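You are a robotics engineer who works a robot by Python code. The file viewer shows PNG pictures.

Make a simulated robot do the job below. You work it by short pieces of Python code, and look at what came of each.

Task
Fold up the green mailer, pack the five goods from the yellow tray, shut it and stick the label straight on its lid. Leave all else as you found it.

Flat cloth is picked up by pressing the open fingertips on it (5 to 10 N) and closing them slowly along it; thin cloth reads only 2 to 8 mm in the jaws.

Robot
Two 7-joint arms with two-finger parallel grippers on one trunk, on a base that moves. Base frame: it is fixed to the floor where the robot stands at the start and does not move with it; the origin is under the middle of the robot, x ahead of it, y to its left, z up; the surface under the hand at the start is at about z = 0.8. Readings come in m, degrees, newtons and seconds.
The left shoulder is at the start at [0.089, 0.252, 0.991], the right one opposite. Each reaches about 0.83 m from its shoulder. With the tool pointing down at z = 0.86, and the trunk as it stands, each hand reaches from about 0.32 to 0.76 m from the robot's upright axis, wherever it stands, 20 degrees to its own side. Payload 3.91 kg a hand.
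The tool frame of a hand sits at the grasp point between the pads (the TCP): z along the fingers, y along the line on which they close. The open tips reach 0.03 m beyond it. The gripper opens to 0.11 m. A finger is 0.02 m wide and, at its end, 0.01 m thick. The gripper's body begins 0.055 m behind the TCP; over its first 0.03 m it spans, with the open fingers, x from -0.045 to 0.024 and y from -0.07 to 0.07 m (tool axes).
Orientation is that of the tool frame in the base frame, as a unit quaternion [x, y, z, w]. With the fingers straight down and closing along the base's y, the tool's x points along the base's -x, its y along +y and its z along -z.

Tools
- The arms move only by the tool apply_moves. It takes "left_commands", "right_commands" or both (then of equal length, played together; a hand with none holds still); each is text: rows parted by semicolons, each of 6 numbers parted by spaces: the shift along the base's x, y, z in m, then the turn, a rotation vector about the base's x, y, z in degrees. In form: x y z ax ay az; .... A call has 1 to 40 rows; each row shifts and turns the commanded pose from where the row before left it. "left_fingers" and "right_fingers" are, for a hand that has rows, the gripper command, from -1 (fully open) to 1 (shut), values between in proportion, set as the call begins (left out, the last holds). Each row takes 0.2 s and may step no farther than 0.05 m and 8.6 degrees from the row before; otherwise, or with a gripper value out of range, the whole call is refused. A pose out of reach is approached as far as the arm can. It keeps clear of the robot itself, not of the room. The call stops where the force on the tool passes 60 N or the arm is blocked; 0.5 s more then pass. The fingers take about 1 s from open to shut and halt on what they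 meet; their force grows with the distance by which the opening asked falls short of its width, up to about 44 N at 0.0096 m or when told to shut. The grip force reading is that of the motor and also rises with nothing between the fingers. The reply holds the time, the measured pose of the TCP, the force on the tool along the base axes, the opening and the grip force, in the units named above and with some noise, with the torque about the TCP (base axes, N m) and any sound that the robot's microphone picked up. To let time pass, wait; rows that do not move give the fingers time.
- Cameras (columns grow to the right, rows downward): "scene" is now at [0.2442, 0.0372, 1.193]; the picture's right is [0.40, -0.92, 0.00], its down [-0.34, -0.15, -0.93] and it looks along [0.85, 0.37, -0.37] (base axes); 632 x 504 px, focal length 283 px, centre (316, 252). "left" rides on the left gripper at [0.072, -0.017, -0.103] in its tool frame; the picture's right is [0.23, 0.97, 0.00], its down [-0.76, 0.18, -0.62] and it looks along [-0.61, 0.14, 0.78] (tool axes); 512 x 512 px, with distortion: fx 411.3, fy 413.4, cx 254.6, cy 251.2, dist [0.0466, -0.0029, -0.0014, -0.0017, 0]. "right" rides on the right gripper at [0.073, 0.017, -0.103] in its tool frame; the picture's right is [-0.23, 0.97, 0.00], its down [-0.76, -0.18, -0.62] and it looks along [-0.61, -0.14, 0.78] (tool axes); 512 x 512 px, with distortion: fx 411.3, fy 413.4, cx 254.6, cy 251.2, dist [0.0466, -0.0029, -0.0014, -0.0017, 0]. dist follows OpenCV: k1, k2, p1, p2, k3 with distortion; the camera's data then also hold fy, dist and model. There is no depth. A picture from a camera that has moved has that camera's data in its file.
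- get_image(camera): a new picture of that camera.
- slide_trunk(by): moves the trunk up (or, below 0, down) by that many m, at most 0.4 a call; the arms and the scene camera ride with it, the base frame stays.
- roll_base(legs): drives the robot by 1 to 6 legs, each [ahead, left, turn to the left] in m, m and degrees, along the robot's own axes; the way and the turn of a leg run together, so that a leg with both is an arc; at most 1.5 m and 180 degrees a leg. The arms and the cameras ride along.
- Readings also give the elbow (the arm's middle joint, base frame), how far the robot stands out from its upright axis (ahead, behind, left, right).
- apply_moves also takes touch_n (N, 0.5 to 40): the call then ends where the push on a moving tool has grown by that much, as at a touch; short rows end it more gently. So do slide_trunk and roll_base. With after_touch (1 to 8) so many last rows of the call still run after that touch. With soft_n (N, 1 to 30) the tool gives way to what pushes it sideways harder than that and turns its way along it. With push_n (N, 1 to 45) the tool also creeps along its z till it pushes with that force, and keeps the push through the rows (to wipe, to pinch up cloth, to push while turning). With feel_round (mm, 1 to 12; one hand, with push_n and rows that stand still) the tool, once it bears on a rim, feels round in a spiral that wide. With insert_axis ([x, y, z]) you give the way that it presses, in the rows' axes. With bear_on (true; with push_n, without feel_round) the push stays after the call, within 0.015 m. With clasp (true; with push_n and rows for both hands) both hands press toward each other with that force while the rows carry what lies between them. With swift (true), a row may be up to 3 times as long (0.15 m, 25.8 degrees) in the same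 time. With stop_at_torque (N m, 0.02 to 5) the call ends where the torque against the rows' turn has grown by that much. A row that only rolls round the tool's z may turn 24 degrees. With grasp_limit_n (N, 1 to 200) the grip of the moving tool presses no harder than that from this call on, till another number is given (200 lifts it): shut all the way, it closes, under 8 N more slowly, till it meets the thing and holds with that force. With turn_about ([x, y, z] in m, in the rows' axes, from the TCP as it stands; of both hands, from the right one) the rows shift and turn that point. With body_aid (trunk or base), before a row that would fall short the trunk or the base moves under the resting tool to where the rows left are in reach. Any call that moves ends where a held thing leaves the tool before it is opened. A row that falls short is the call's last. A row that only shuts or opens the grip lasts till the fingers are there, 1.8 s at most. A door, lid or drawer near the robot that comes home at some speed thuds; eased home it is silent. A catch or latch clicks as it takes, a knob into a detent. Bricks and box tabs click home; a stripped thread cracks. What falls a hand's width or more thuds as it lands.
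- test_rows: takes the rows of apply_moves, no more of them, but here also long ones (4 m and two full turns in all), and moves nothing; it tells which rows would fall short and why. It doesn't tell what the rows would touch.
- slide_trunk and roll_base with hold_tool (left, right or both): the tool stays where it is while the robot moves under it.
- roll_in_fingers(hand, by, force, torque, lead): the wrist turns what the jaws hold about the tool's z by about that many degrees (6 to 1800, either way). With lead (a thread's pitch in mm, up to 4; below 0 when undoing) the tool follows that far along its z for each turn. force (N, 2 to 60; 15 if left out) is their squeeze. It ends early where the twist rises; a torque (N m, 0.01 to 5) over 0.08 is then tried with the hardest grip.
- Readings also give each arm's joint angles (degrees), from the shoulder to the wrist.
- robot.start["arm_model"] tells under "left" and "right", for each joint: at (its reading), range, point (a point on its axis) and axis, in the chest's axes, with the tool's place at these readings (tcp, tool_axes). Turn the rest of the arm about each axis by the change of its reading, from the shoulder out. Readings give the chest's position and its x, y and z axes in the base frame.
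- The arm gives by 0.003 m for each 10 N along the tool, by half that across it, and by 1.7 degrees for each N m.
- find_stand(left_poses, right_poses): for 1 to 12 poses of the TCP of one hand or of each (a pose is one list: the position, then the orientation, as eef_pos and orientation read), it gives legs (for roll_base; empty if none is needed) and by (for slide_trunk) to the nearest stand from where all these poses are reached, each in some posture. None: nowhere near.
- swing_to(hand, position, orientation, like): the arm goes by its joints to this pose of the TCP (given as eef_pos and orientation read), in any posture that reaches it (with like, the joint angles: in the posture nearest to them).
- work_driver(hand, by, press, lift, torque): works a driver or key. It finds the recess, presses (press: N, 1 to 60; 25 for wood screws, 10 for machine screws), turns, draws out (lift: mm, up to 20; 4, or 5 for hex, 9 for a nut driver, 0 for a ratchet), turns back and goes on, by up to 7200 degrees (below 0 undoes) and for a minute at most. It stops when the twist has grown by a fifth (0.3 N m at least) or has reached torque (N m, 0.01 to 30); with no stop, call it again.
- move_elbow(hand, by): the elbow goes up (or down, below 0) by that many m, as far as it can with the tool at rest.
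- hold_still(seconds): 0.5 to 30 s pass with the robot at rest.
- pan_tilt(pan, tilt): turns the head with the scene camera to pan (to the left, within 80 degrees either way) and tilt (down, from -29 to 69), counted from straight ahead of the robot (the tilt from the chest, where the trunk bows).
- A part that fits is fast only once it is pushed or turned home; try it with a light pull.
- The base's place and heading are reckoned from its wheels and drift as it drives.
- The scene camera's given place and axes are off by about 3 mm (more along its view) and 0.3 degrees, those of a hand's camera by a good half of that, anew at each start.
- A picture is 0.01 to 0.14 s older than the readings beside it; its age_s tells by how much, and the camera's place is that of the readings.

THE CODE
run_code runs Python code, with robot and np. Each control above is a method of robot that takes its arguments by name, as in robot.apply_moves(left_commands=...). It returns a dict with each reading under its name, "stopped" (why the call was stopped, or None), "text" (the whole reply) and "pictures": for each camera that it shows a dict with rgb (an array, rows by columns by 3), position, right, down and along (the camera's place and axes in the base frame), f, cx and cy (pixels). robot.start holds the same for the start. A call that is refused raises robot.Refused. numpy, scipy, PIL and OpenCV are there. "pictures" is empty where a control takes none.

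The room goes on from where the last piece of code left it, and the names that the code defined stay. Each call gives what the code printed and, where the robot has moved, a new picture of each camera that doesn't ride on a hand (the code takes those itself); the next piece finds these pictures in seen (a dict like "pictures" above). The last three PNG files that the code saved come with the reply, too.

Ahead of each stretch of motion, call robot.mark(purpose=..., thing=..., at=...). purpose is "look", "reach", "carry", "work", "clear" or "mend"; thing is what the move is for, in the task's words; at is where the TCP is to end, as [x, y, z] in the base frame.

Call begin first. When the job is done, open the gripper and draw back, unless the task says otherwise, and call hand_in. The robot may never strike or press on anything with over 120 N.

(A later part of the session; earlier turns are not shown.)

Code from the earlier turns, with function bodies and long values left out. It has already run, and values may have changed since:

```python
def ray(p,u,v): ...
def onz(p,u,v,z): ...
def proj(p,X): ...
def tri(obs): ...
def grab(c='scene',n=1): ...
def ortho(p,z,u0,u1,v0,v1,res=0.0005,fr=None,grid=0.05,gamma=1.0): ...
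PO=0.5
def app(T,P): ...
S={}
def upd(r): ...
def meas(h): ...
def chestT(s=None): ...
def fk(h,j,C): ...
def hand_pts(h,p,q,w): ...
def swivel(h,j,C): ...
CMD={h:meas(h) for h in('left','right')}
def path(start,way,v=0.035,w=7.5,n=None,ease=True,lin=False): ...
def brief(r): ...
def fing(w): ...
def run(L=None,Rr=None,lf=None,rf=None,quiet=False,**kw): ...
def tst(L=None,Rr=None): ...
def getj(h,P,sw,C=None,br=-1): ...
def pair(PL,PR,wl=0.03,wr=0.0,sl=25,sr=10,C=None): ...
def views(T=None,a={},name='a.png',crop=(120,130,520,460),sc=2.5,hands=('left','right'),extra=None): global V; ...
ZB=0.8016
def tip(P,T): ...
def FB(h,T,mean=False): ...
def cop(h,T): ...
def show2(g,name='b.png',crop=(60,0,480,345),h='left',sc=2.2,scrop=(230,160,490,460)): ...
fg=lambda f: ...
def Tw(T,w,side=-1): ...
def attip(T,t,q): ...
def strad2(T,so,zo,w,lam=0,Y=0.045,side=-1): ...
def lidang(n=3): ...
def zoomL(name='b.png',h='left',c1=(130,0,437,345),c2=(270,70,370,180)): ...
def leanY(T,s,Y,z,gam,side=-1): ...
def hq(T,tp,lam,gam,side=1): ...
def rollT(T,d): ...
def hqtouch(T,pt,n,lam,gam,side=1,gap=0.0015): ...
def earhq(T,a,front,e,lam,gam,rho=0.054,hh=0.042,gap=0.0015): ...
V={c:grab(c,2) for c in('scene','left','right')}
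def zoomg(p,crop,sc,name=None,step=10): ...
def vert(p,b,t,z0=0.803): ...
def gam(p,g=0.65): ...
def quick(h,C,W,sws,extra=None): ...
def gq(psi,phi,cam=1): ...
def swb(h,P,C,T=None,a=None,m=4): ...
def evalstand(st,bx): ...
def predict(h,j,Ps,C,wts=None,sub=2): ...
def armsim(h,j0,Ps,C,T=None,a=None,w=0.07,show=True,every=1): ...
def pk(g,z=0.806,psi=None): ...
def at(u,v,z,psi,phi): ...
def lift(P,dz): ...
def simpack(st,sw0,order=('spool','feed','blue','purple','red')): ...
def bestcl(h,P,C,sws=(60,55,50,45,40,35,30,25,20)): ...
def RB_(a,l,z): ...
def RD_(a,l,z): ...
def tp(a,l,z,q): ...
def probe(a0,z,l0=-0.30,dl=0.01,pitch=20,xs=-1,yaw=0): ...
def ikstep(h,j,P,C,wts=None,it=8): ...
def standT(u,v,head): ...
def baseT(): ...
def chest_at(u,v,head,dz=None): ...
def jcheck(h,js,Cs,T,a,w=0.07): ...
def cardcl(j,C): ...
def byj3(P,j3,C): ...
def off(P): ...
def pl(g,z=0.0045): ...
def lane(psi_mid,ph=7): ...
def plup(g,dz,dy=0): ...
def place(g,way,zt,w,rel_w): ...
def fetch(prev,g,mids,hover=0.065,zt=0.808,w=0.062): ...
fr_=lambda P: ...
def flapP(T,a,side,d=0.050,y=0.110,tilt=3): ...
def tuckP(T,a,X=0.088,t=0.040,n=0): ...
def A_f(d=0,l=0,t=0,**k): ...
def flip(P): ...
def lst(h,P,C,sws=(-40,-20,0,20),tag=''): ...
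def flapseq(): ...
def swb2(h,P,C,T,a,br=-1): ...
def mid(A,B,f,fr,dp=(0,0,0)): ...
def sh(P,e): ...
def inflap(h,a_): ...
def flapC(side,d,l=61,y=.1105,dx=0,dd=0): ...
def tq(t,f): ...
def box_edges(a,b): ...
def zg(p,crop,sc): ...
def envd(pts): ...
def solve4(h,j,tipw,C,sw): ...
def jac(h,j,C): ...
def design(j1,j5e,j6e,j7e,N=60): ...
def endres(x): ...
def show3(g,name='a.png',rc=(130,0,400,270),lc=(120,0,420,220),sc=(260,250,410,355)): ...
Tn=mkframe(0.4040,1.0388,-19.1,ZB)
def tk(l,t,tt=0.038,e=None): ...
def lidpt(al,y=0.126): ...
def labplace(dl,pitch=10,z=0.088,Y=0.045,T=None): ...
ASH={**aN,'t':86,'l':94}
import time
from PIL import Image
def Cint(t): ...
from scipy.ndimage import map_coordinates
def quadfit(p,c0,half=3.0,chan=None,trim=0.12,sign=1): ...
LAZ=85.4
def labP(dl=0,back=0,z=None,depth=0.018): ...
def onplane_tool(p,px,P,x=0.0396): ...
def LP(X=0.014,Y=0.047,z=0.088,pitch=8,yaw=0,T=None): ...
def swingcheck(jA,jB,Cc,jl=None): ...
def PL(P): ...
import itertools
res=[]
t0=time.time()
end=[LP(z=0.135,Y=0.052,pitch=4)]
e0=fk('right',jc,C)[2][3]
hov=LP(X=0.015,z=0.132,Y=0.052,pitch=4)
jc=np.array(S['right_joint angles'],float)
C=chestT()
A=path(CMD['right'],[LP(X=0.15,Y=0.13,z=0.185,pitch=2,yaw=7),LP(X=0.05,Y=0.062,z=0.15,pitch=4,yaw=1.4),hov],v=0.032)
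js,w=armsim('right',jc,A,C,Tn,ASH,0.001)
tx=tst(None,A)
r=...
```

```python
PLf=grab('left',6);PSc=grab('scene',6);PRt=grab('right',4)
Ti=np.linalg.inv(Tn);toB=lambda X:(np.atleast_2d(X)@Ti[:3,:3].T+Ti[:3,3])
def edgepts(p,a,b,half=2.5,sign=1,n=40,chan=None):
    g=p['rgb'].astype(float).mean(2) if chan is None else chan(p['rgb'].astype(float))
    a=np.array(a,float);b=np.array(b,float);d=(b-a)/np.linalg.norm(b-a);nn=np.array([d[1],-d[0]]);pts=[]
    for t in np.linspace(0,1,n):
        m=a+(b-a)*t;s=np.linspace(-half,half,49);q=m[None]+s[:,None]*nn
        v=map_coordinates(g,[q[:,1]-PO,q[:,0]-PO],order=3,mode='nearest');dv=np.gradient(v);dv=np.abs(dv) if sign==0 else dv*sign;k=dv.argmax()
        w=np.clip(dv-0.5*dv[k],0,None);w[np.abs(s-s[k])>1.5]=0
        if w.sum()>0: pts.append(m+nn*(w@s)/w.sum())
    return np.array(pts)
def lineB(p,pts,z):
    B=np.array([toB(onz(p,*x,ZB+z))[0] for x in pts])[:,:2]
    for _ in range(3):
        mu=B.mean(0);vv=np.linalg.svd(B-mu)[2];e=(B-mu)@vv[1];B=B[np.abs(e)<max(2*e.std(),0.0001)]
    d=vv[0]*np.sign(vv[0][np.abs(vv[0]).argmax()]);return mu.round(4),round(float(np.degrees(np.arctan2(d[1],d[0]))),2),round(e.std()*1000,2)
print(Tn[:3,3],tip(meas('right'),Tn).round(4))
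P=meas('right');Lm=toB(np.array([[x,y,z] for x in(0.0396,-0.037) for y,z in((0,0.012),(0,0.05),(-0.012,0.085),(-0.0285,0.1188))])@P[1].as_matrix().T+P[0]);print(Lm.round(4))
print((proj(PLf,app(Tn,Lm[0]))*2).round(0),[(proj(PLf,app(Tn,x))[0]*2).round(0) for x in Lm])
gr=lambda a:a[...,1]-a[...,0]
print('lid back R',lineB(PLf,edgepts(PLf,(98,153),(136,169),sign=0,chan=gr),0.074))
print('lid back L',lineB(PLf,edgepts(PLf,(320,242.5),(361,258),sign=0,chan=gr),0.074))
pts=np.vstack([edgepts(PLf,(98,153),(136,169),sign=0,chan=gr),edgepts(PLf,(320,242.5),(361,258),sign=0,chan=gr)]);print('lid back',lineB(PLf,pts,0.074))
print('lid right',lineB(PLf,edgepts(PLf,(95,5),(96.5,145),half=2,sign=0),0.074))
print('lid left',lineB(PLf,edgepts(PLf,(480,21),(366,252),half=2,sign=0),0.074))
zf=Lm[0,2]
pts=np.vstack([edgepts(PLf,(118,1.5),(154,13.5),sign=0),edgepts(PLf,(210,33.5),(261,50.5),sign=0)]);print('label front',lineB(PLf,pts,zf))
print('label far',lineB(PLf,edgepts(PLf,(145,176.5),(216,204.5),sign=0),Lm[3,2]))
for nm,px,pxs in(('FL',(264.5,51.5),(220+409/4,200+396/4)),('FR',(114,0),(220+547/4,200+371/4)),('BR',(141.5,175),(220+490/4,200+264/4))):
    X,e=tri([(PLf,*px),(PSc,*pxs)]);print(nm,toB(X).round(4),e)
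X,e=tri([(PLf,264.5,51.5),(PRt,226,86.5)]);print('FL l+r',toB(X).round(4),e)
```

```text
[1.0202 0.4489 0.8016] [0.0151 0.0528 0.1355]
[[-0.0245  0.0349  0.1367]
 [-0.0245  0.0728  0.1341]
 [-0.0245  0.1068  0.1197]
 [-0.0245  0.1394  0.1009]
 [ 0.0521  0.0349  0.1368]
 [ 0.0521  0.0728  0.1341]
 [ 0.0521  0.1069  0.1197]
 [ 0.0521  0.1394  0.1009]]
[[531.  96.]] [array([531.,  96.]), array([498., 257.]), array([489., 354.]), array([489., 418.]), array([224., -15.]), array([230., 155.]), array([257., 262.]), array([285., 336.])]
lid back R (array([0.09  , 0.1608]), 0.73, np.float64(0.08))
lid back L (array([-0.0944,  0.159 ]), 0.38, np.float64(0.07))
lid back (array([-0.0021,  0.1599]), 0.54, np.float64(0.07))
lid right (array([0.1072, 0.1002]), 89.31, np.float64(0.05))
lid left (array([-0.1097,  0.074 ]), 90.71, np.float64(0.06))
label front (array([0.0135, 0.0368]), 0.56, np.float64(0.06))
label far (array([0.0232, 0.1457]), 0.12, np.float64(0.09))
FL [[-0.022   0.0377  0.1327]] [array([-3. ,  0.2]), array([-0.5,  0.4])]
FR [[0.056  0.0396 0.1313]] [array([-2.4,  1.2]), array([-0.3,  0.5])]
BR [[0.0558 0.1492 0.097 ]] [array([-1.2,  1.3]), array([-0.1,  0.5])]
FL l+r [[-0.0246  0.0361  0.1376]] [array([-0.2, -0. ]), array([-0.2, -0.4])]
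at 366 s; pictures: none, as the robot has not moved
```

```python
PLC=LP(X=0.015,Y=0.0432,z=0.0895,pitch=6)
A=path(CMD['right'],[LP(X=0.015,Y=0.050,z=0.110,pitch=4),LP(X=0.015,Y=0.0458,z=0.099,pitch=5),PLC],v=0.007)
robot.mark(purpose='carry',thing='label',at=[float(x) for x in PLC[0]])
r=run(None,A,touch_n=4)
print(tip(meas('right'),Tn).round(4))
views(None,{},'a.png',crop=(220,200,470,420),sc=4)
PLf=grab('left',6);PRt=grab('right',4)
im=Image.new('RGB',(1700,900));im.paste(Image.fromarray(PLf['rgb']).crop((50,0,450,300)).resize((1000,750),Image.LANCZOS),(0,0));im.paste(Image.fromarray(PRt['rgb']).crop((120,0,353,300)).resize((699,900),Image.LANCZOS),(1000,0));im.save('l.png')
```

```text
t=368.0 stopped=None
 l [0.3695 1.1208 1.0277] dcmd [ 1.2  0.8 -2.1] 0.1deg F(uv) [ 1.  -0.3 -0.1] T(uv) [-0.02 -0.01 -0.01] w 0.0000 ff 34.7 | j [ 93.  16. -90.  87.  90. -69.  73.] sw -3 card 0.104
 r [0.4218 1.0481 0.8962] dcmd [-0.8  1.6  2. ] 0.0deg F(uv) [ 0.   0.  -0.1] T(uv) [-0.01 -0.04 -0.01] w 0.0000 ff 40.2 | j [ 48.  33. -98. 108. 131.  82.  15.] sw -19 kables 0.059
 EXTRA: right joints allow a turn about the tool's z of: [190.0, -220.0] chest z 1.257
[0.0137 0.0445 0.0915]
at 368 s; pictures: scene, a.png, l.png
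```

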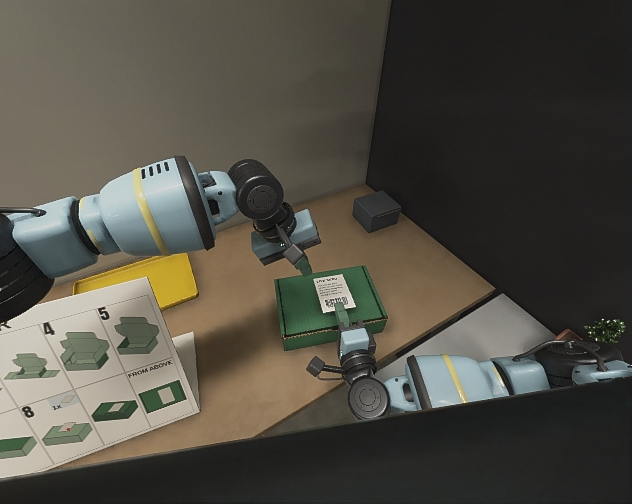

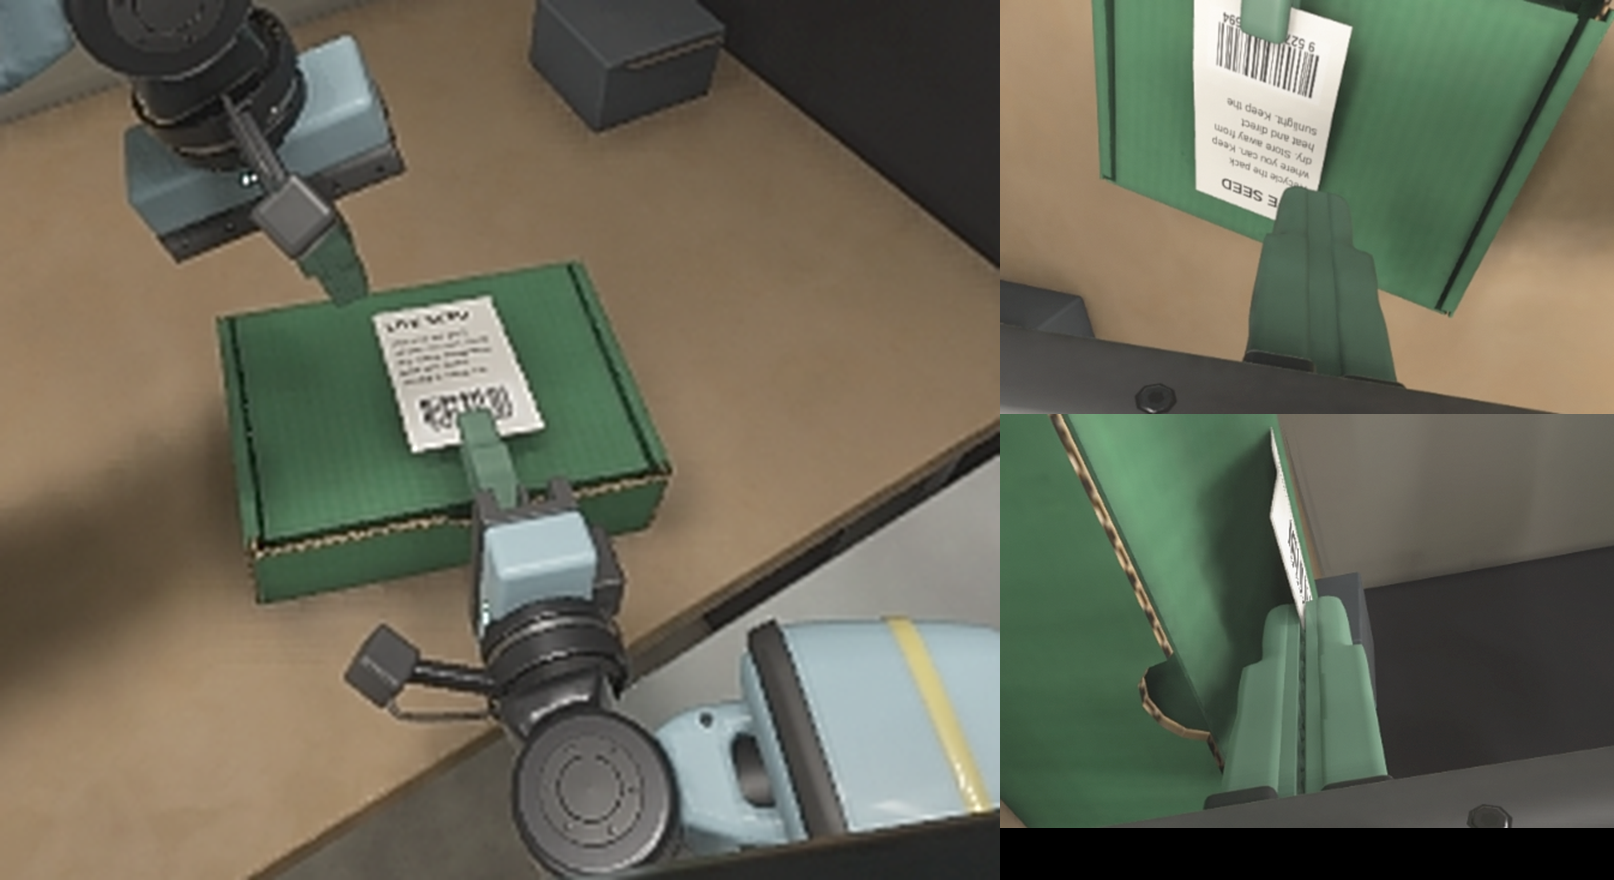

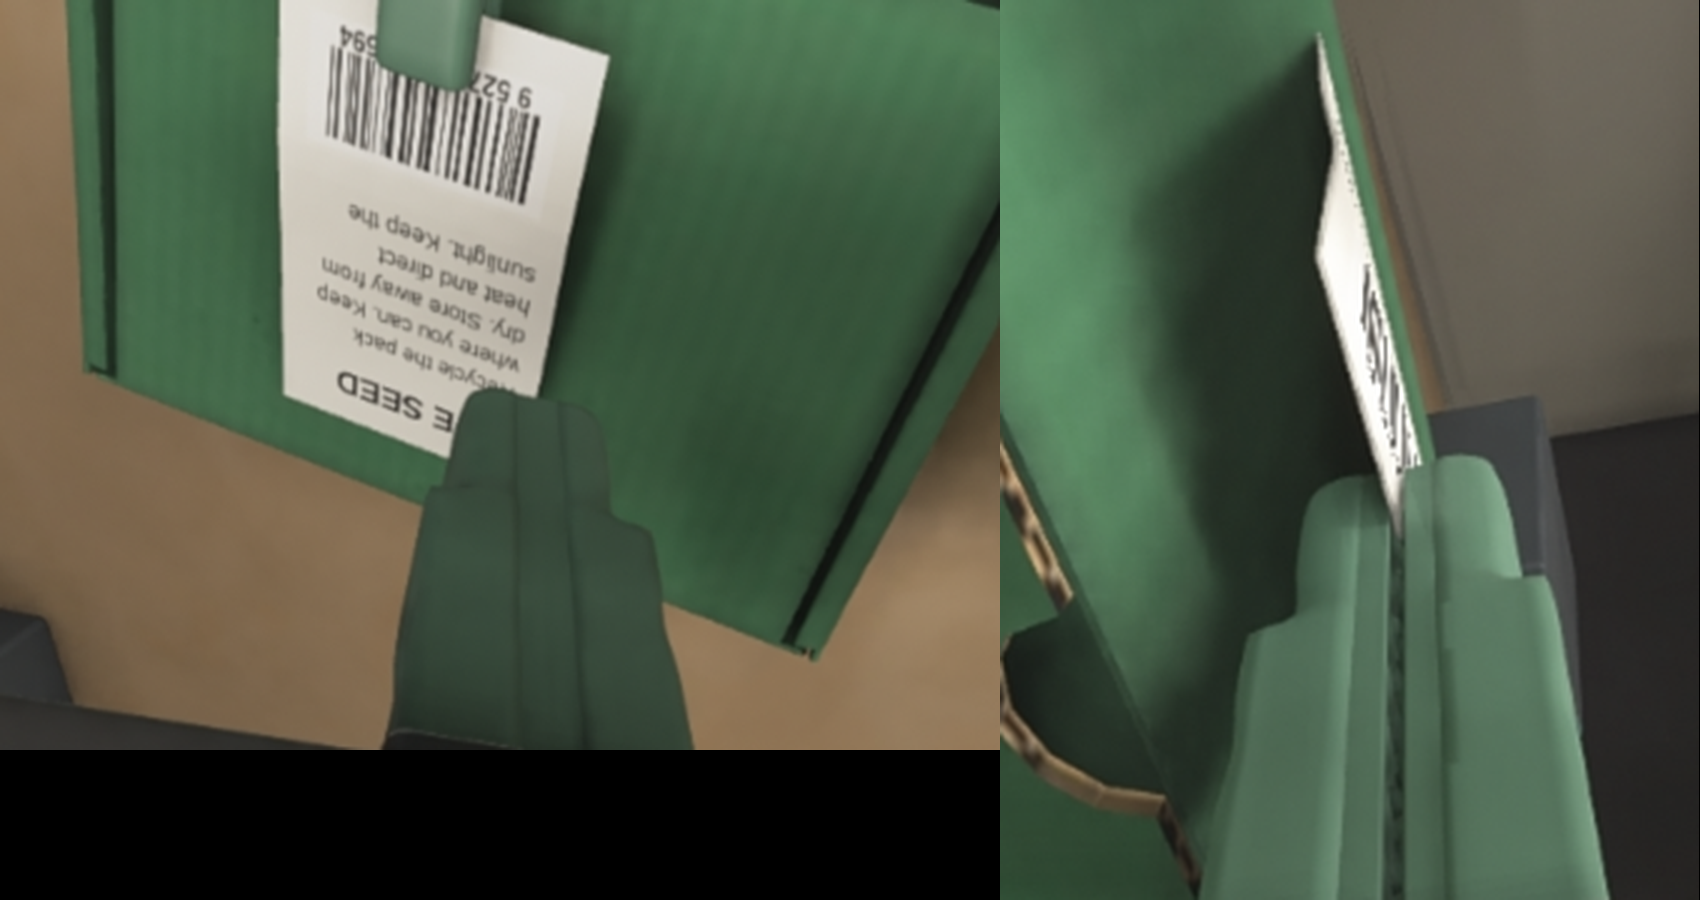

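```python
t=lambda x,y:(50+x/2.5,y/2.5)
print('label far',lineB(PLf,edgepts(PLf,t(292,399),t(438,455),sign=0),0.0745))
pts=np.vstack([edgepts(PLf,(98,153),(215,200),sign=0,chan=gr),edgepts(PLf,(320,242.5),(361,258),sign=0,chan=gr)]);print('lid back',lineB(PLf,pts,0.074))
print('BR',toB(onz(PLf,*t(284,395),ZB+0.0745)).round(4),'FL',toB(onz(PLf,*t(610,56),ZB+0.0935)).round(4))
X,e=tri([(PLf,*t(610,56)),(PRt,226,86.5)]);print('FL l+r',toB(X).round(4),e)
P=meas('right');b=onplane_tool(PRt,(120+318/3,34/3),P);print('BL from right cam',toB(P[1].apply(b)+P[0]).round(4))
C=chestT();jl=np.array(S['left_joint angles'],float)
def PP(Y,z=0.074,X=0.013): return hq(Tn,(X,Y,z),-20,0)
for Y in(0.123,0.085,0.046):
    hp=hand_pts('left',*PP(Y),0.0);B=toB(np.vstack([hp['fp'],hp['fm']]));k=B[:,2]<B[:,2].min()+0.0005;print(Y,'lowest',B[k].mean(0).round(4))
A=path(CMD['left'],[PP(0.112,0.125,0.005),PP(0.122,0.088,0.020)],v=0.03)
armsim('left',jl,A+[PP(0.122,0.075,0.020)],C,Tn,ASH,0.0)
print([pair(p_,CMD['right'],0,0,-3,-19,C)[0] for p_ in A]);print(tst(A+[PP(0.122,0.075,0.020)]))
```

```text
label far (array([0.0247, 0.1414]), 0.58, np.float64(0.05))
lid back (array([-0.015 ,  0.1597]), 0.54, np.float64(0.09))
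BR [[0.0507 0.1416 0.0745]] FL [[-0.0242  0.0289  0.0935]]
FL l+r [[-0.0245  0.029   0.0932]] [array([0.6, 0.4]), array([0.5, 1.3])]
BL from right cam [[-0.0259  0.1426  0.0753]]
0.123 lowest [0.0036 0.123  0.0706]
0.085 lowest [0.0036 0.085  0.0706]
0.046 lowest [0.0036 0.046  0.0706]
  n 8 end [ 81.  -6. -92.  46.  90. -61.  52.] sw -6 {'Hbox': '61@7', 'Fbox': '0@7', 'mar': '17@7'}
[0.105, 0.088, 0.074, 0.064, 0.063, 0.066, 0.068]
every row is in reach
at 368 s; pictures: scene
```

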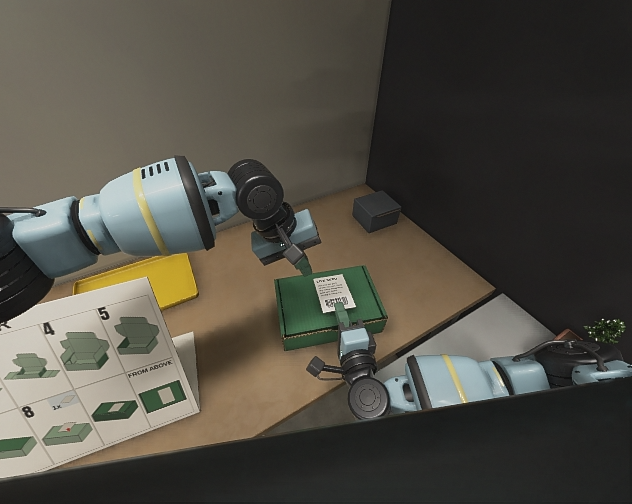

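```python
XP=0.021
A=path(CMD['left'],[PP(0.112,0.128,0.006),PP(0.122,0.094,XP)],v=0.03)
robot.mark(purpose='reach',thing='label',at=[float(x) for x in PP(0.122,0.094,XP)[0]])
r=run(A,None)
if not r['stopped']:
    robot.mark(purpose='work',thing='label',at=[float(x) for x in PP(0.122,0.076,XP)[0]])
    B=[PP(0.122,z,XP) for z in np.r_[0.089,0.085,0.082,0.0795,0.0775,0.0755,0.074,0.0725,0.071,0.0695]]
    Rr=[LP(X=0.015,Y=0.0432+0.0012*min(1,(i+1)/4),z=0.0895-0.0005*min(1,(i+1)/4),pitch=6) for i in range(len(B))]
    r=run(B,Rr,touch_n=7)
    print(tip(meas('left'),Tn).round(4),FB('left',Tn),tip(meas('right'),Tn).round(4),FB('right',Tn),r.get('heard'))
    views(None,{},'a.png',crop=(220,200,470,420),sc=4)
```

```text
t=369.8 stopped=None
 l [0.457  1.1529 0.9223] dcmd [ 2.9  2.4 -1.5] 0.2deg F(uv) [-0.2  0.9  0.6] T(uv) [0.01 0.03 0.02] w 0.0000 ff 34.3 | j [ 82.  -6. -90.  46.  89. -64.  53.] sw -8 card 0.094
 r [0.4217 1.0484 0.8965] dcmd [-0.8  1.8  2.3] 0.1deg F(uv) [-0.7 -0.   0.9] T(uv) [ 0.01  0.02 -0.01] w 0.0000 ff 39.7 | j [ 48.  33. -98. 108. 131.  82.  15.] sw -19 kables 0.059
 EXTRA: left joints allow a turn about the tool's z of: [220.0, -120.0] chest z 1.257
t=371.9 stopped=stopped in row 8 (left hand): the force on the tool changed by as much as was asked; the commanded pose now lies on the row's line, as far along as the tool got
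 l [0.457  1.1529 0.9073] dcmd [2.9 2.4 8. ] 0.2deg F(uv) [ 0.2 -0.2  1.4] T(uv) [ 0.01  0.01 -0.04] w 0.0000 ff 34.0 | j [ 80.  -7. -90.  44.  88. -63.  51.] sw -9 card 0.092
 r [0.425  1.0489 0.8963] dcmd [2.1 1.2 2.6] 0.0deg F(uv) [ 0.7  1.6 -0.4] T(uv) [-0.03  0.01 -0.01] w 0.0000 ff 40.0 | j [ 48.  33. -97. 108. 131.  81.  15.] sw -18 kables 0.059
 EXTRA: left joints allow a turn about the tool's z of: [220.0, -120.0] | right joints allow a turn about the tool's z of: [190.0, -220.0] | stopped in row 8 (left hand): the force on the tool changed by as much as was asked; the commanded pose now lies on the row's line, as far along as the tool got chest z 1.257
[0.023  0.1253 0.0775] (array([ 0.3, -0.1,  1.4]), array([ 0.01,  0.02, -0.04])) [0.0166 0.0462 0.0916] (array([ 0.2,  1.7, -0.4]), array([-0.03,  0.  , -0.01])) None
at 372 s; pictures: scene, a.png
```

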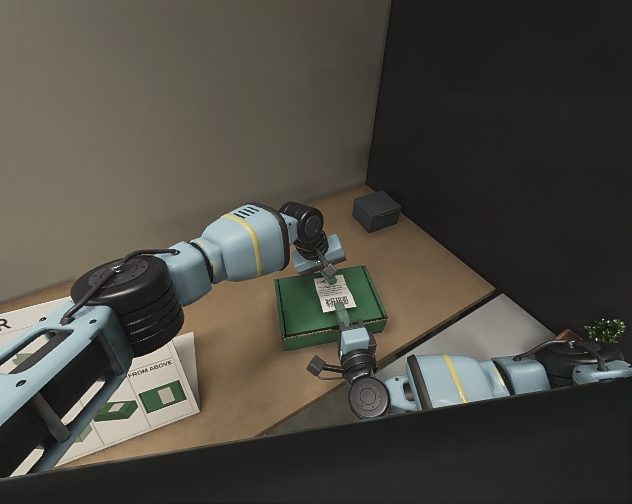

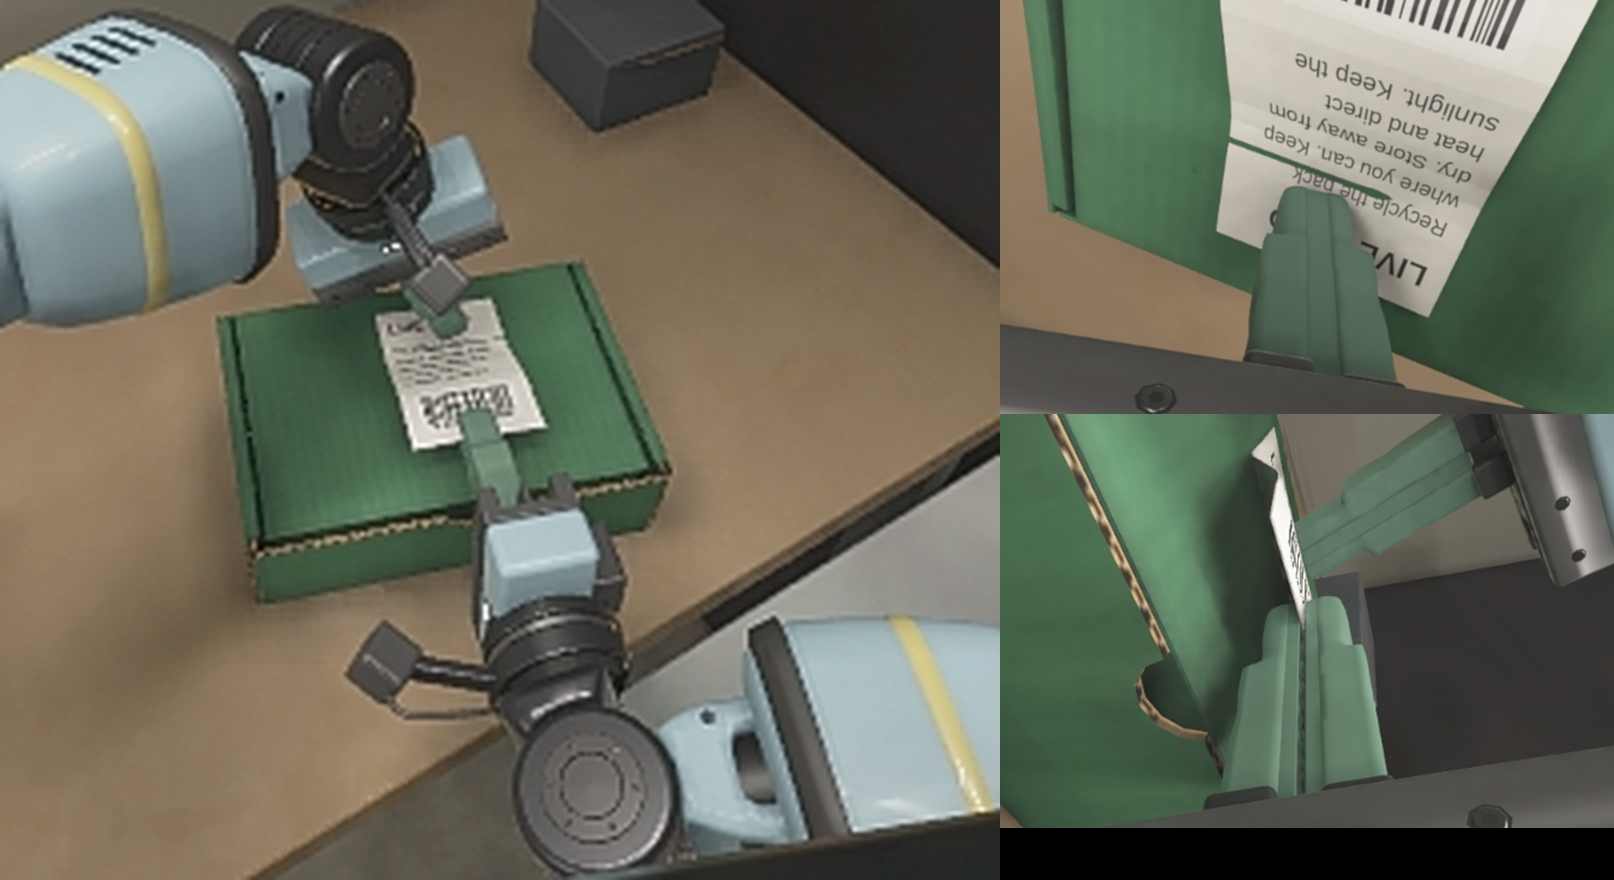

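```python
PLf2=grab('left',6);PRt2=grab('right',6)
im=Image.new('RGB',(1700,900));im.paste(Image.fromarray(PLf2['rgb']).crop((140,0,512,335)).resize((1000,900),Image.LANCZOS),(0,0));im.paste(Image.fromarray(PRt2['rgb']).crop((180,0,320,180)).resize((700,900),Image.BICUBIC),(1000,0));im.save('l.png')
print(S['left_contact_force'],S['right_contact_force'])
```

```text
[0.0, -0.3, 1.4] [1.6, 0.6, -0.4]
at 372 s; pictures: l.png
```

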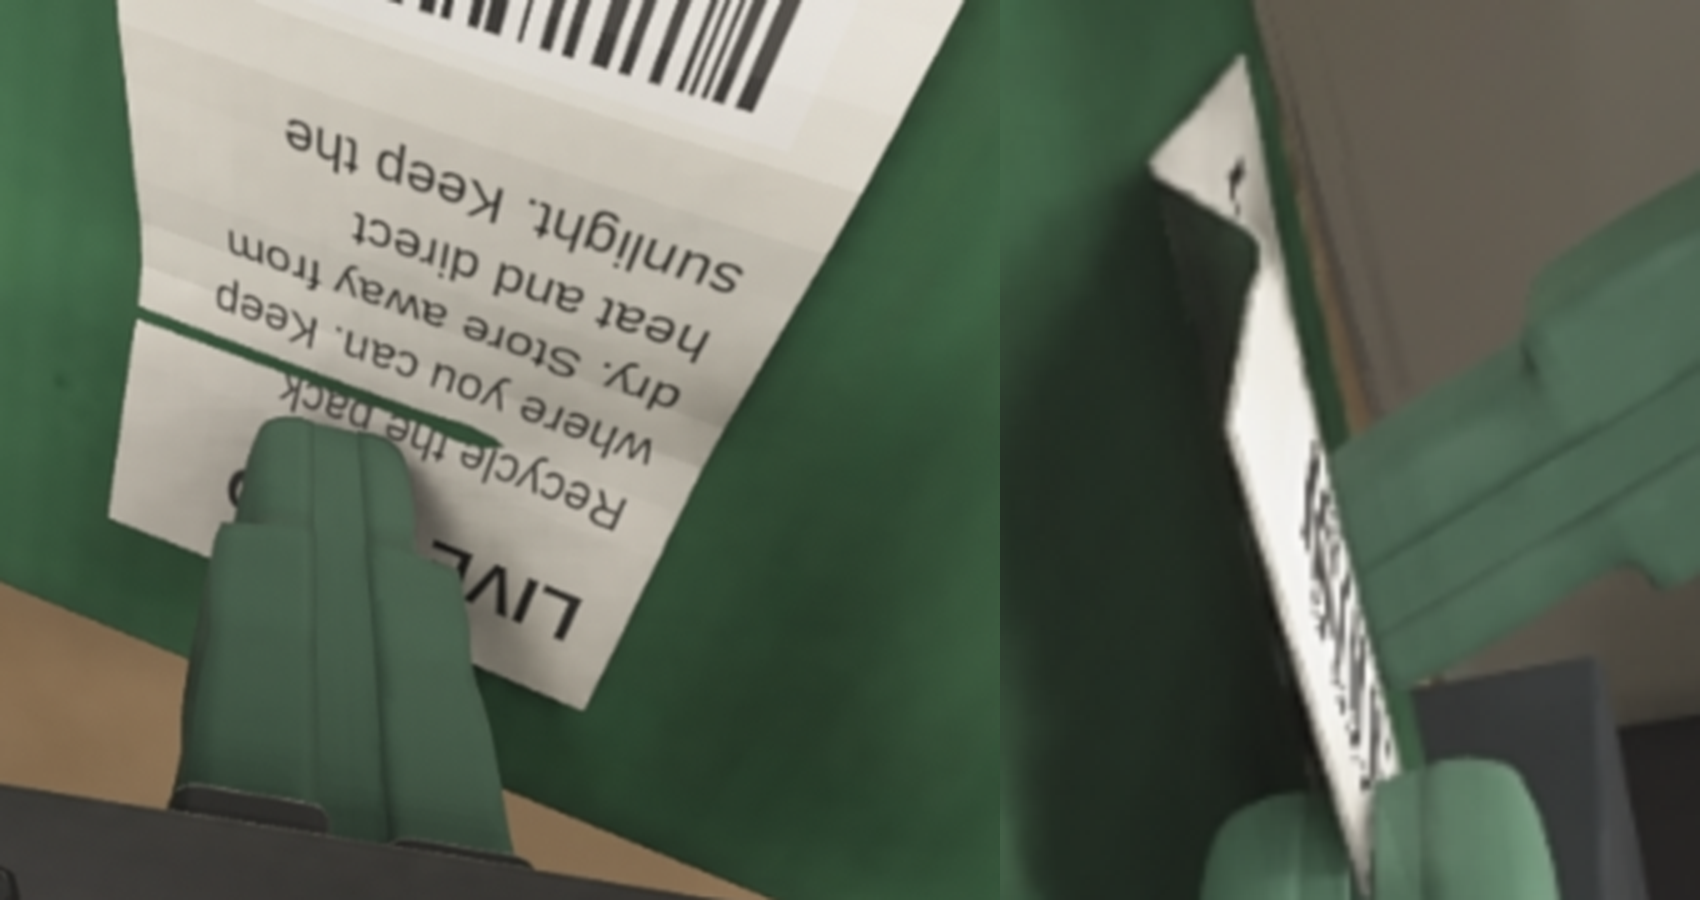

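```python
def onX(p,px,X):
    o,d=ray(p,*px);o=toB(o)[0];d=Ti[:3,:3]@d;return o+d*(X-o[0])/d[0]
for nm,px in(('FL',(225.4,86.4)),('bend',(231.6,49)),('mid',(222,40.5)),('kink',(210,32.6)),('far',(228.6,11))): print(nm,onX(PRt2,px,-0.0235).round(4))
t=lambda x,y:(140+x*0.372,y*0.372)
X,e=tri([(PLf2,*t(584,711)),(PRt2,228.6,11)]);print('BL',toB(X).round(4),e)
X,e=tri([(PLf2,*t(690,500)),(PRt2,210,32.6)]);print('kink',toB(X).round(4),e)
for z in(0.074,0.076):
    print(z,'BL',toB(onz(PLf2,*t(584,711),ZB+z)).round(4),'BR',toB(onz(PLf2,*t(108,516),ZB+z)).round(4),'kinkR',toB(onz(PLf2,*t(138,313),ZB+z)).round(4),'kinkM',toB(onz(PLf2,*t(497,443),ZB+z)).round(4))
pts=np.vstack([edgepts(PLf2,t(115,519),t(200,554),sign=0),edgepts(PLf2,t(485,671),t(575,707),sign=0)]);print('label far',lineB(PLf2,pts,0.0745))
pts=np.vstack([edgepts(PLf2,(66,183),(205,243),half=4,sign=0,chan=gr),edgepts(PLf2,(335,297),(425,335),half=4,sign=0,chan=gr)]);print('lid back',lineB(PLf2,pts,0.074))
print('green line',lineB(PLf2,edgepts(PLf2,t(145,308),t(400,402),half=1.5,sign=0),0.074))
```

```text
FL [-0.0235  0.0278  0.0926]
bend [-0.0235  0.067   0.0885]
mid [-0.0235  0.0833  0.0823]
kink [-0.0235  0.1029  0.0738]
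far [-0.0235  0.1432  0.0757]
BL [[-0.0242  0.14    0.0764]] [array([-0.5, -0.4]), array([ 0. , -0.6])]
kink [[-0.0237  0.1071  0.073 ]] [array([-2.4, -1.9]), array([-0.1, -2.7])]
0.074 BL [[-0.0247  0.1417  0.074 ]] BR [[0.0513 0.1413 0.074 ]] kinkR [[0.0509 0.1095 0.074 ]] kinkM [[0.     0.1088 0.074 ]]
0.076 BL [[-0.0245  0.1403  0.076 ]] BR [[0.0505 0.14   0.076 ]] kinkR [[0.05   0.1086 0.076 ]] kinkM [[-0.0001  0.1079  0.076 ]]
label far (array([0.0152, 0.1412]), -0.08, np.float64(0.08))
lid back (array([0.0161, 0.1609]), 0.49, np.float64(0.05))
green line (array([0.0316, 0.1085]), 0.37, np.float64(0.04))
at 372 s; pictures: none, as the robot has not moved
```

```python
L0=CMD['left'];R0=CMD['right'];f=R0[1].apply([0,0,1])
Ls=[lift(L0,-0.001),lift(L0,-0.002),lift(L0,-0.002)]
Rs=[R0,R0,R0]+[(R0[0]-d*f,R0[1]) for d in(0.003,0.009,0.016,0.023,0.029,0.033)]
print(tst(Ls,Rs));armsim('right',np.array(S['right_joint angles'],float),Rs,chestT(),Tn,ASH,0.005)
robot.mark(purpose='clear',thing='label',at=[float(x) for x in Rs[-1][0]])
r=run(Ls,Rs,rf=fing(0.005))
print(tip(meas('left'),Tn).round(4),FB('left',Tn),tip(meas('right'),Tn).round(4),FB('right',Tn),r.get('heard'))
views(None,{},'a.png',crop=(220,200,470,420),sc=4)
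```

```text
every row is in reach
  n 9 end [ 46.  34. -99. 112. 128.  85.  14.] sw -21 {'Agrey': '63@0', 'Akables': '57@6', 'Hwood': '40@0', 'Hgrey': '44@5', 'Hkables': '60@8', 'Hbox': '37@0', 'Fbox': '7@0', 'mar': '30@8'}
t=374.2 stopped=None
 l [0.4569 1.1529 0.907 ] dcmd [-0.1  0.   1.7] 0.1deg F(uv) [ 0.6 -0.2  5.2] T(uv) [ 0.04 -0.04 -0.01] w 0.0000 ff 34.0 | j [ 80.  -7. -90.  44.  88. -62.  51.] sw -9 card 0.092
 r [0.4142 1.0189 0.8994] dcmd [-0.1  1.1 -0.4] 0.1deg F(uv) [-0.   0.7 -0.7] T(uv) [ 0.01 -0.01  0.  ] w 0.0041 ff 0.0 | j [ 45.  34. -98. 112. 128.  85.  13.] sw -22 kables 0.057
 EXTRA: left joints allow a turn about the tool's z of: [220.0, -120.0] | right joints allow a turn about the tool's z of: [180.0, -220.0] chest z 1.257
[0.0229 0.1252 0.0772] (array([0.7, 0. , 5.2]), array([ 0.04, -0.02, -0.01])) [0.0162 0.0144 0.0947] (array([-0.2,  0.7, -0.7]), array([ 0.01, -0.  ,  0.  ])) None
at 374 s; pictures: scene, a.png
```

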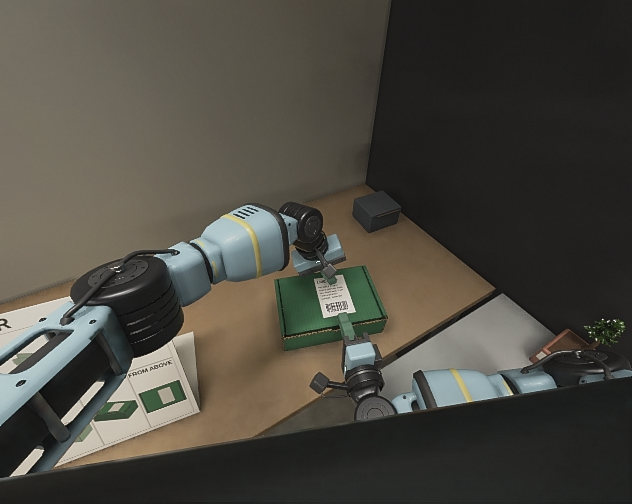

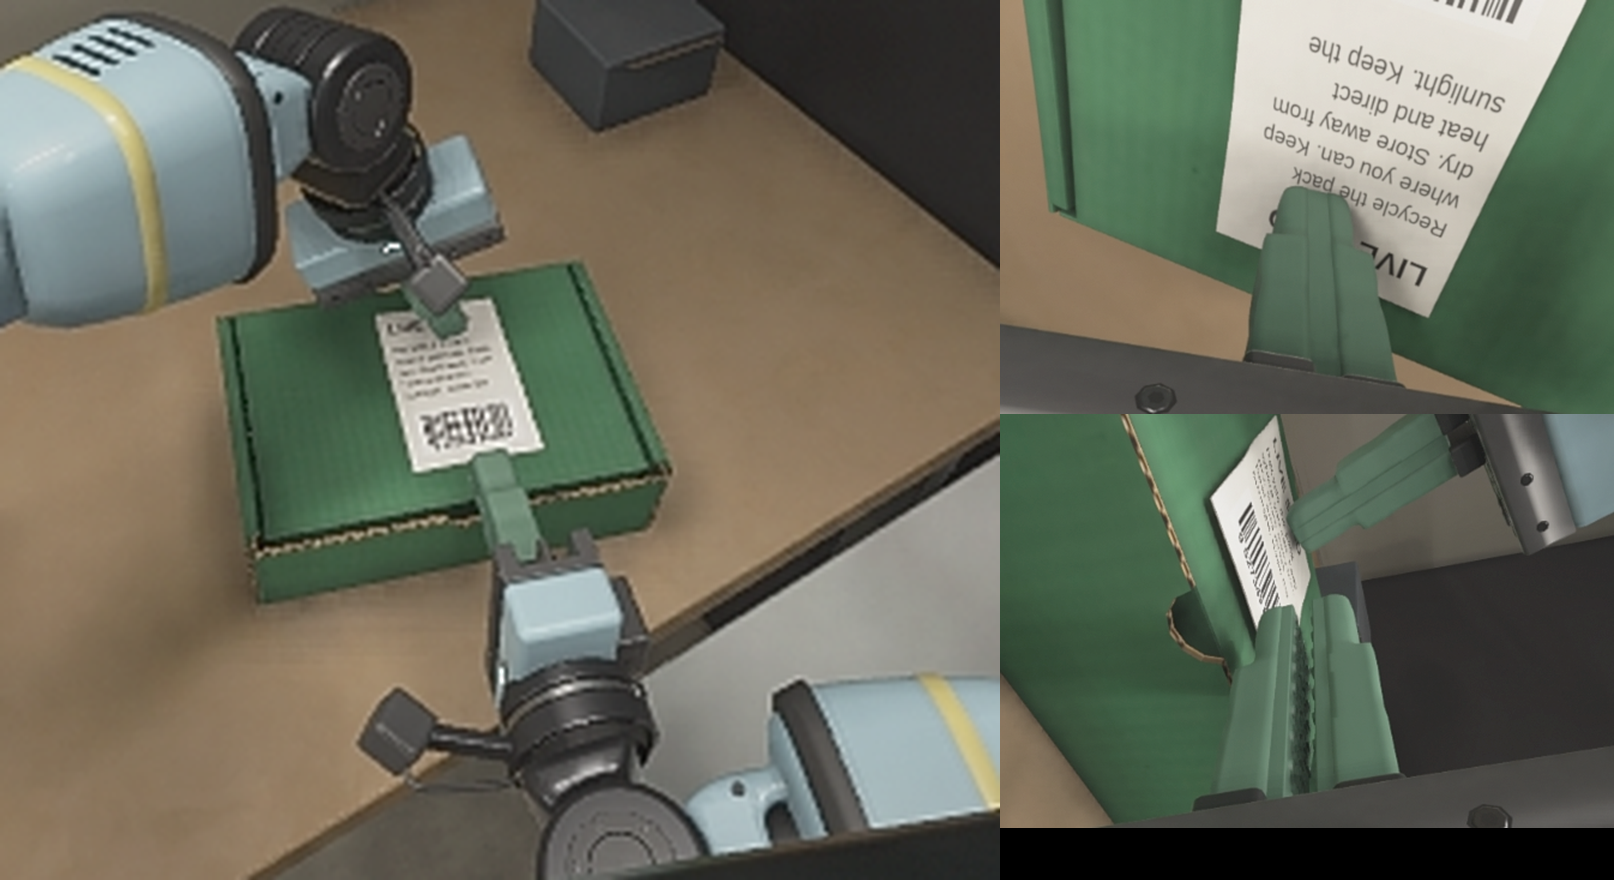

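```python
PLf3=grab('left',6);PRt3=grab('right',6);PSc3=grab('scene',8)
im=Image.new('RGB',(1700,900));im.paste(ortho(PSc3,ZB+0.0745,-0.14,0.14,-0.04,0.2,res=0.00028,fr=lambda P:np.c_[P[:,:2],P[:,2]-ZB]@Tn[:3,:3].T+Tn[:3,3],grid=0.05),(0,0));im.paste(Image.fromarray(PRt3['rgb']).crop((150,0,290,180)).resize((700,900),Image.BICUBIC),(1000,0));im.save('l.png')
print('FL',onX(PRt3,((1211-1000)/1.2,(497-414)/1.2),-0.0245).round(4))
C=chestT();jl=np.array(S['left_joint angles'],float);jc=np.array(S['right_joint angles'],float)
RR=LP(X=0.22,Y=0.045,z=0.19,pitch=12,yaw=20)
AR=path(CMD['right'],[LP(X=0.06,Y=0.008,z=0.135,pitch=8,yaw=4),RR],v=0.035)
js,_=armsim('right',jc,AR,C,Tn,ASH,0.05);print(js[-1],tst(None,AR))
```

```text
FL [-0.0245  0.0239  0.0753]
  n 9 end [ 62.  81. -94. 122. 120.  30.  41.] sw 19 {'Akables': '64@0', 'Hwood': '57@0', 'Hgrey': '56@0', 'Hkables': '65@0', 'Fbox': '0@0', 'mar': '13@4'}
[ 62.2763  80.7018 -94.2566 121.6066 119.8006  29.8728  40.7545] every row is in reach
at 374 s; pictures: scene, l.png
```

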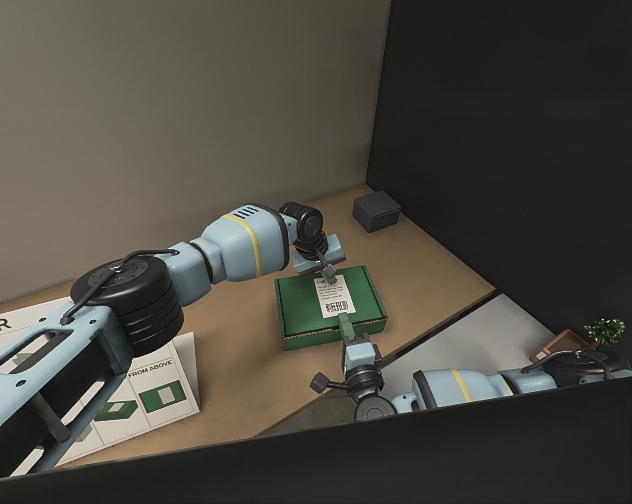

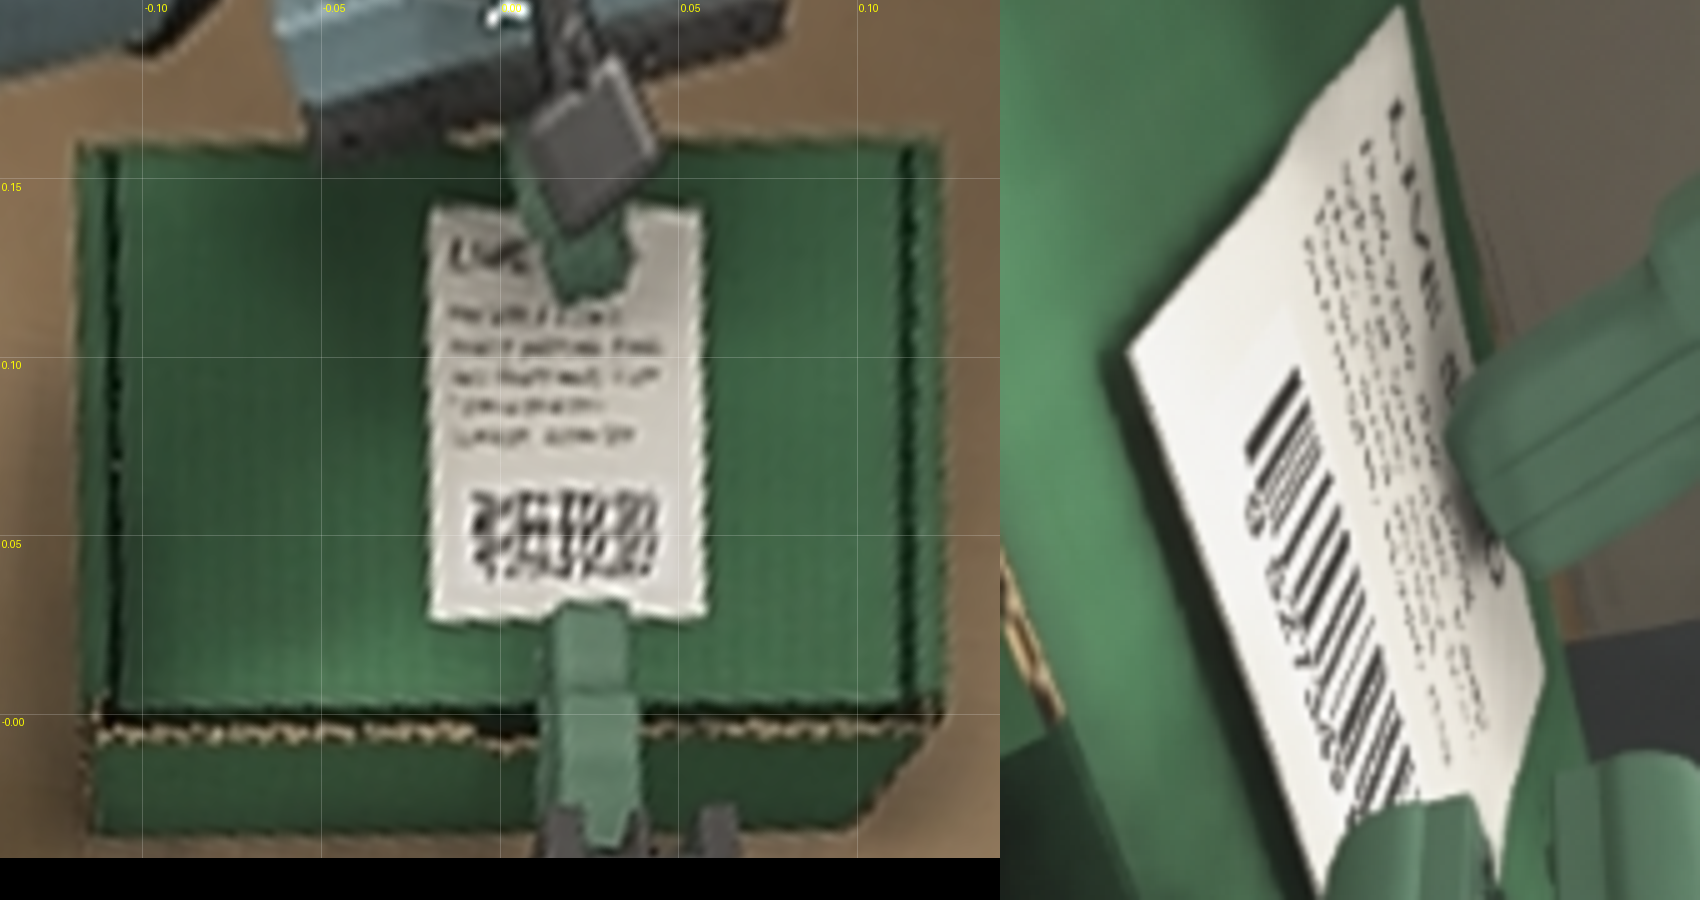

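```python
for Y in(0.084,0.046):
    for g in(0,-6,-10):
        P=hq(Tn,(0.02,Y,0.077),-20,g);print(Y,g,pair(P,CMD['right'],0,0.005,-8,-22,C),tst(path(CMD['left'],[lift(P,0.012),P]),None))
for nm,Rp in(('moved',LP(X=0.07,Y=0.004,z=0.105,pitch=6,yaw=12)),):
    print(pair(hq(Tn,(0.02,0.046,0.077),-20,0),Rp,0,0.005,-8,-22,C))
```

```text
0.084 0 (0.058, True, True) every row is in reach
0.084 -6 (0.062, True, True) every row is in reach
0.084 -10 (0.062, True, True) every row is in reach
0.046 0 (0.021, True, True) every row is in reach
0.046 -6 (0.024, True, True) every row is in reach
0.046 -10 (0.024, True, True) every row is in reach
(0.049, True, True)
at 374 s; pictures: scene
```

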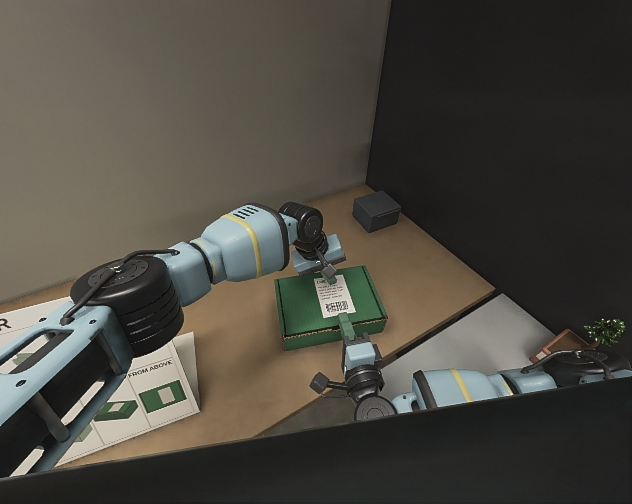

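```python
L0=CMD['left'];EY=Tn[:3,1]
def dL(dy,dz,dx=0): return (L0[0]+EY*dy+Tn[:3,0]*dx+np.array([0,0,dz]),L0[1])
seq=[(0,-0.0012),(0,-0.0022),(0,-0.0022),(0,0.003),(-0.005,0.010),(-0.020,0.013),(-0.035,0.011),(-0.041,0.006),(-0.041,0.002),(-0.041,-0.001),(-0.041,-0.003),(-0.041,-0.003),(-0.041,-0.003)]
Ls=[dL(*s) for s in seq]
robot.mark(purpose='work',thing='label',at=[float(x) for x in Ls[-1][0]])
r=run(Ls,None)
print(tip(meas('left'),Tn).round(4),FB('left',Tn),r.get('heard'))
PLf4=grab('left',4);PRt4=grab('right',4)
im=Image.new('RGB',(1700,900));im.paste(Image.fromarray(PLf4['rgb']).crop((100,0,472,335)).resize((1000,900),Image.LANCZOS),(0,0));im.paste(Image.fromarray(PRt4['rgb']).crop((150,0,290,180)).resize((700,900),Image.BICUBIC),(1000,0));im.save('l.png')
```

```text
t=376.8 stopped=None
 l [0.4411 1.1127 0.9047] dcmd [-2.5 -1.5  2.4] 0.2deg F(uv) [-1.5  0.6  8. ] T(uv) [ 0.02  0.05 -0.01] w 0.0000 ff 34.6 | j [ 80.  -0. -92.  61.  83. -62.  64.] sw -8 card 0.077
 r [0.414  1.0187 0.8991] dcmd [-0.3  0.9 -0.7] 0.0deg F(uv) [-0.5 -0.2 -0.6] T(uv) [-0.03  0.04 -0.01] w 0.0041 ff 0.0 | j [ 45.  34. -98. 112. 128.  85.  14.] sw -22 kables 0.057
 EXTRA: left joints allow a turn about the tool's z of: [230.0, -110.0] chest z 1.257
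[0.0212 0.0821 0.0749] (array([-1.6,  0.1,  8. ]), array([ 0.  ,  0.05, -0.01])) None
at 377 s; pictures: scene, l.png
```

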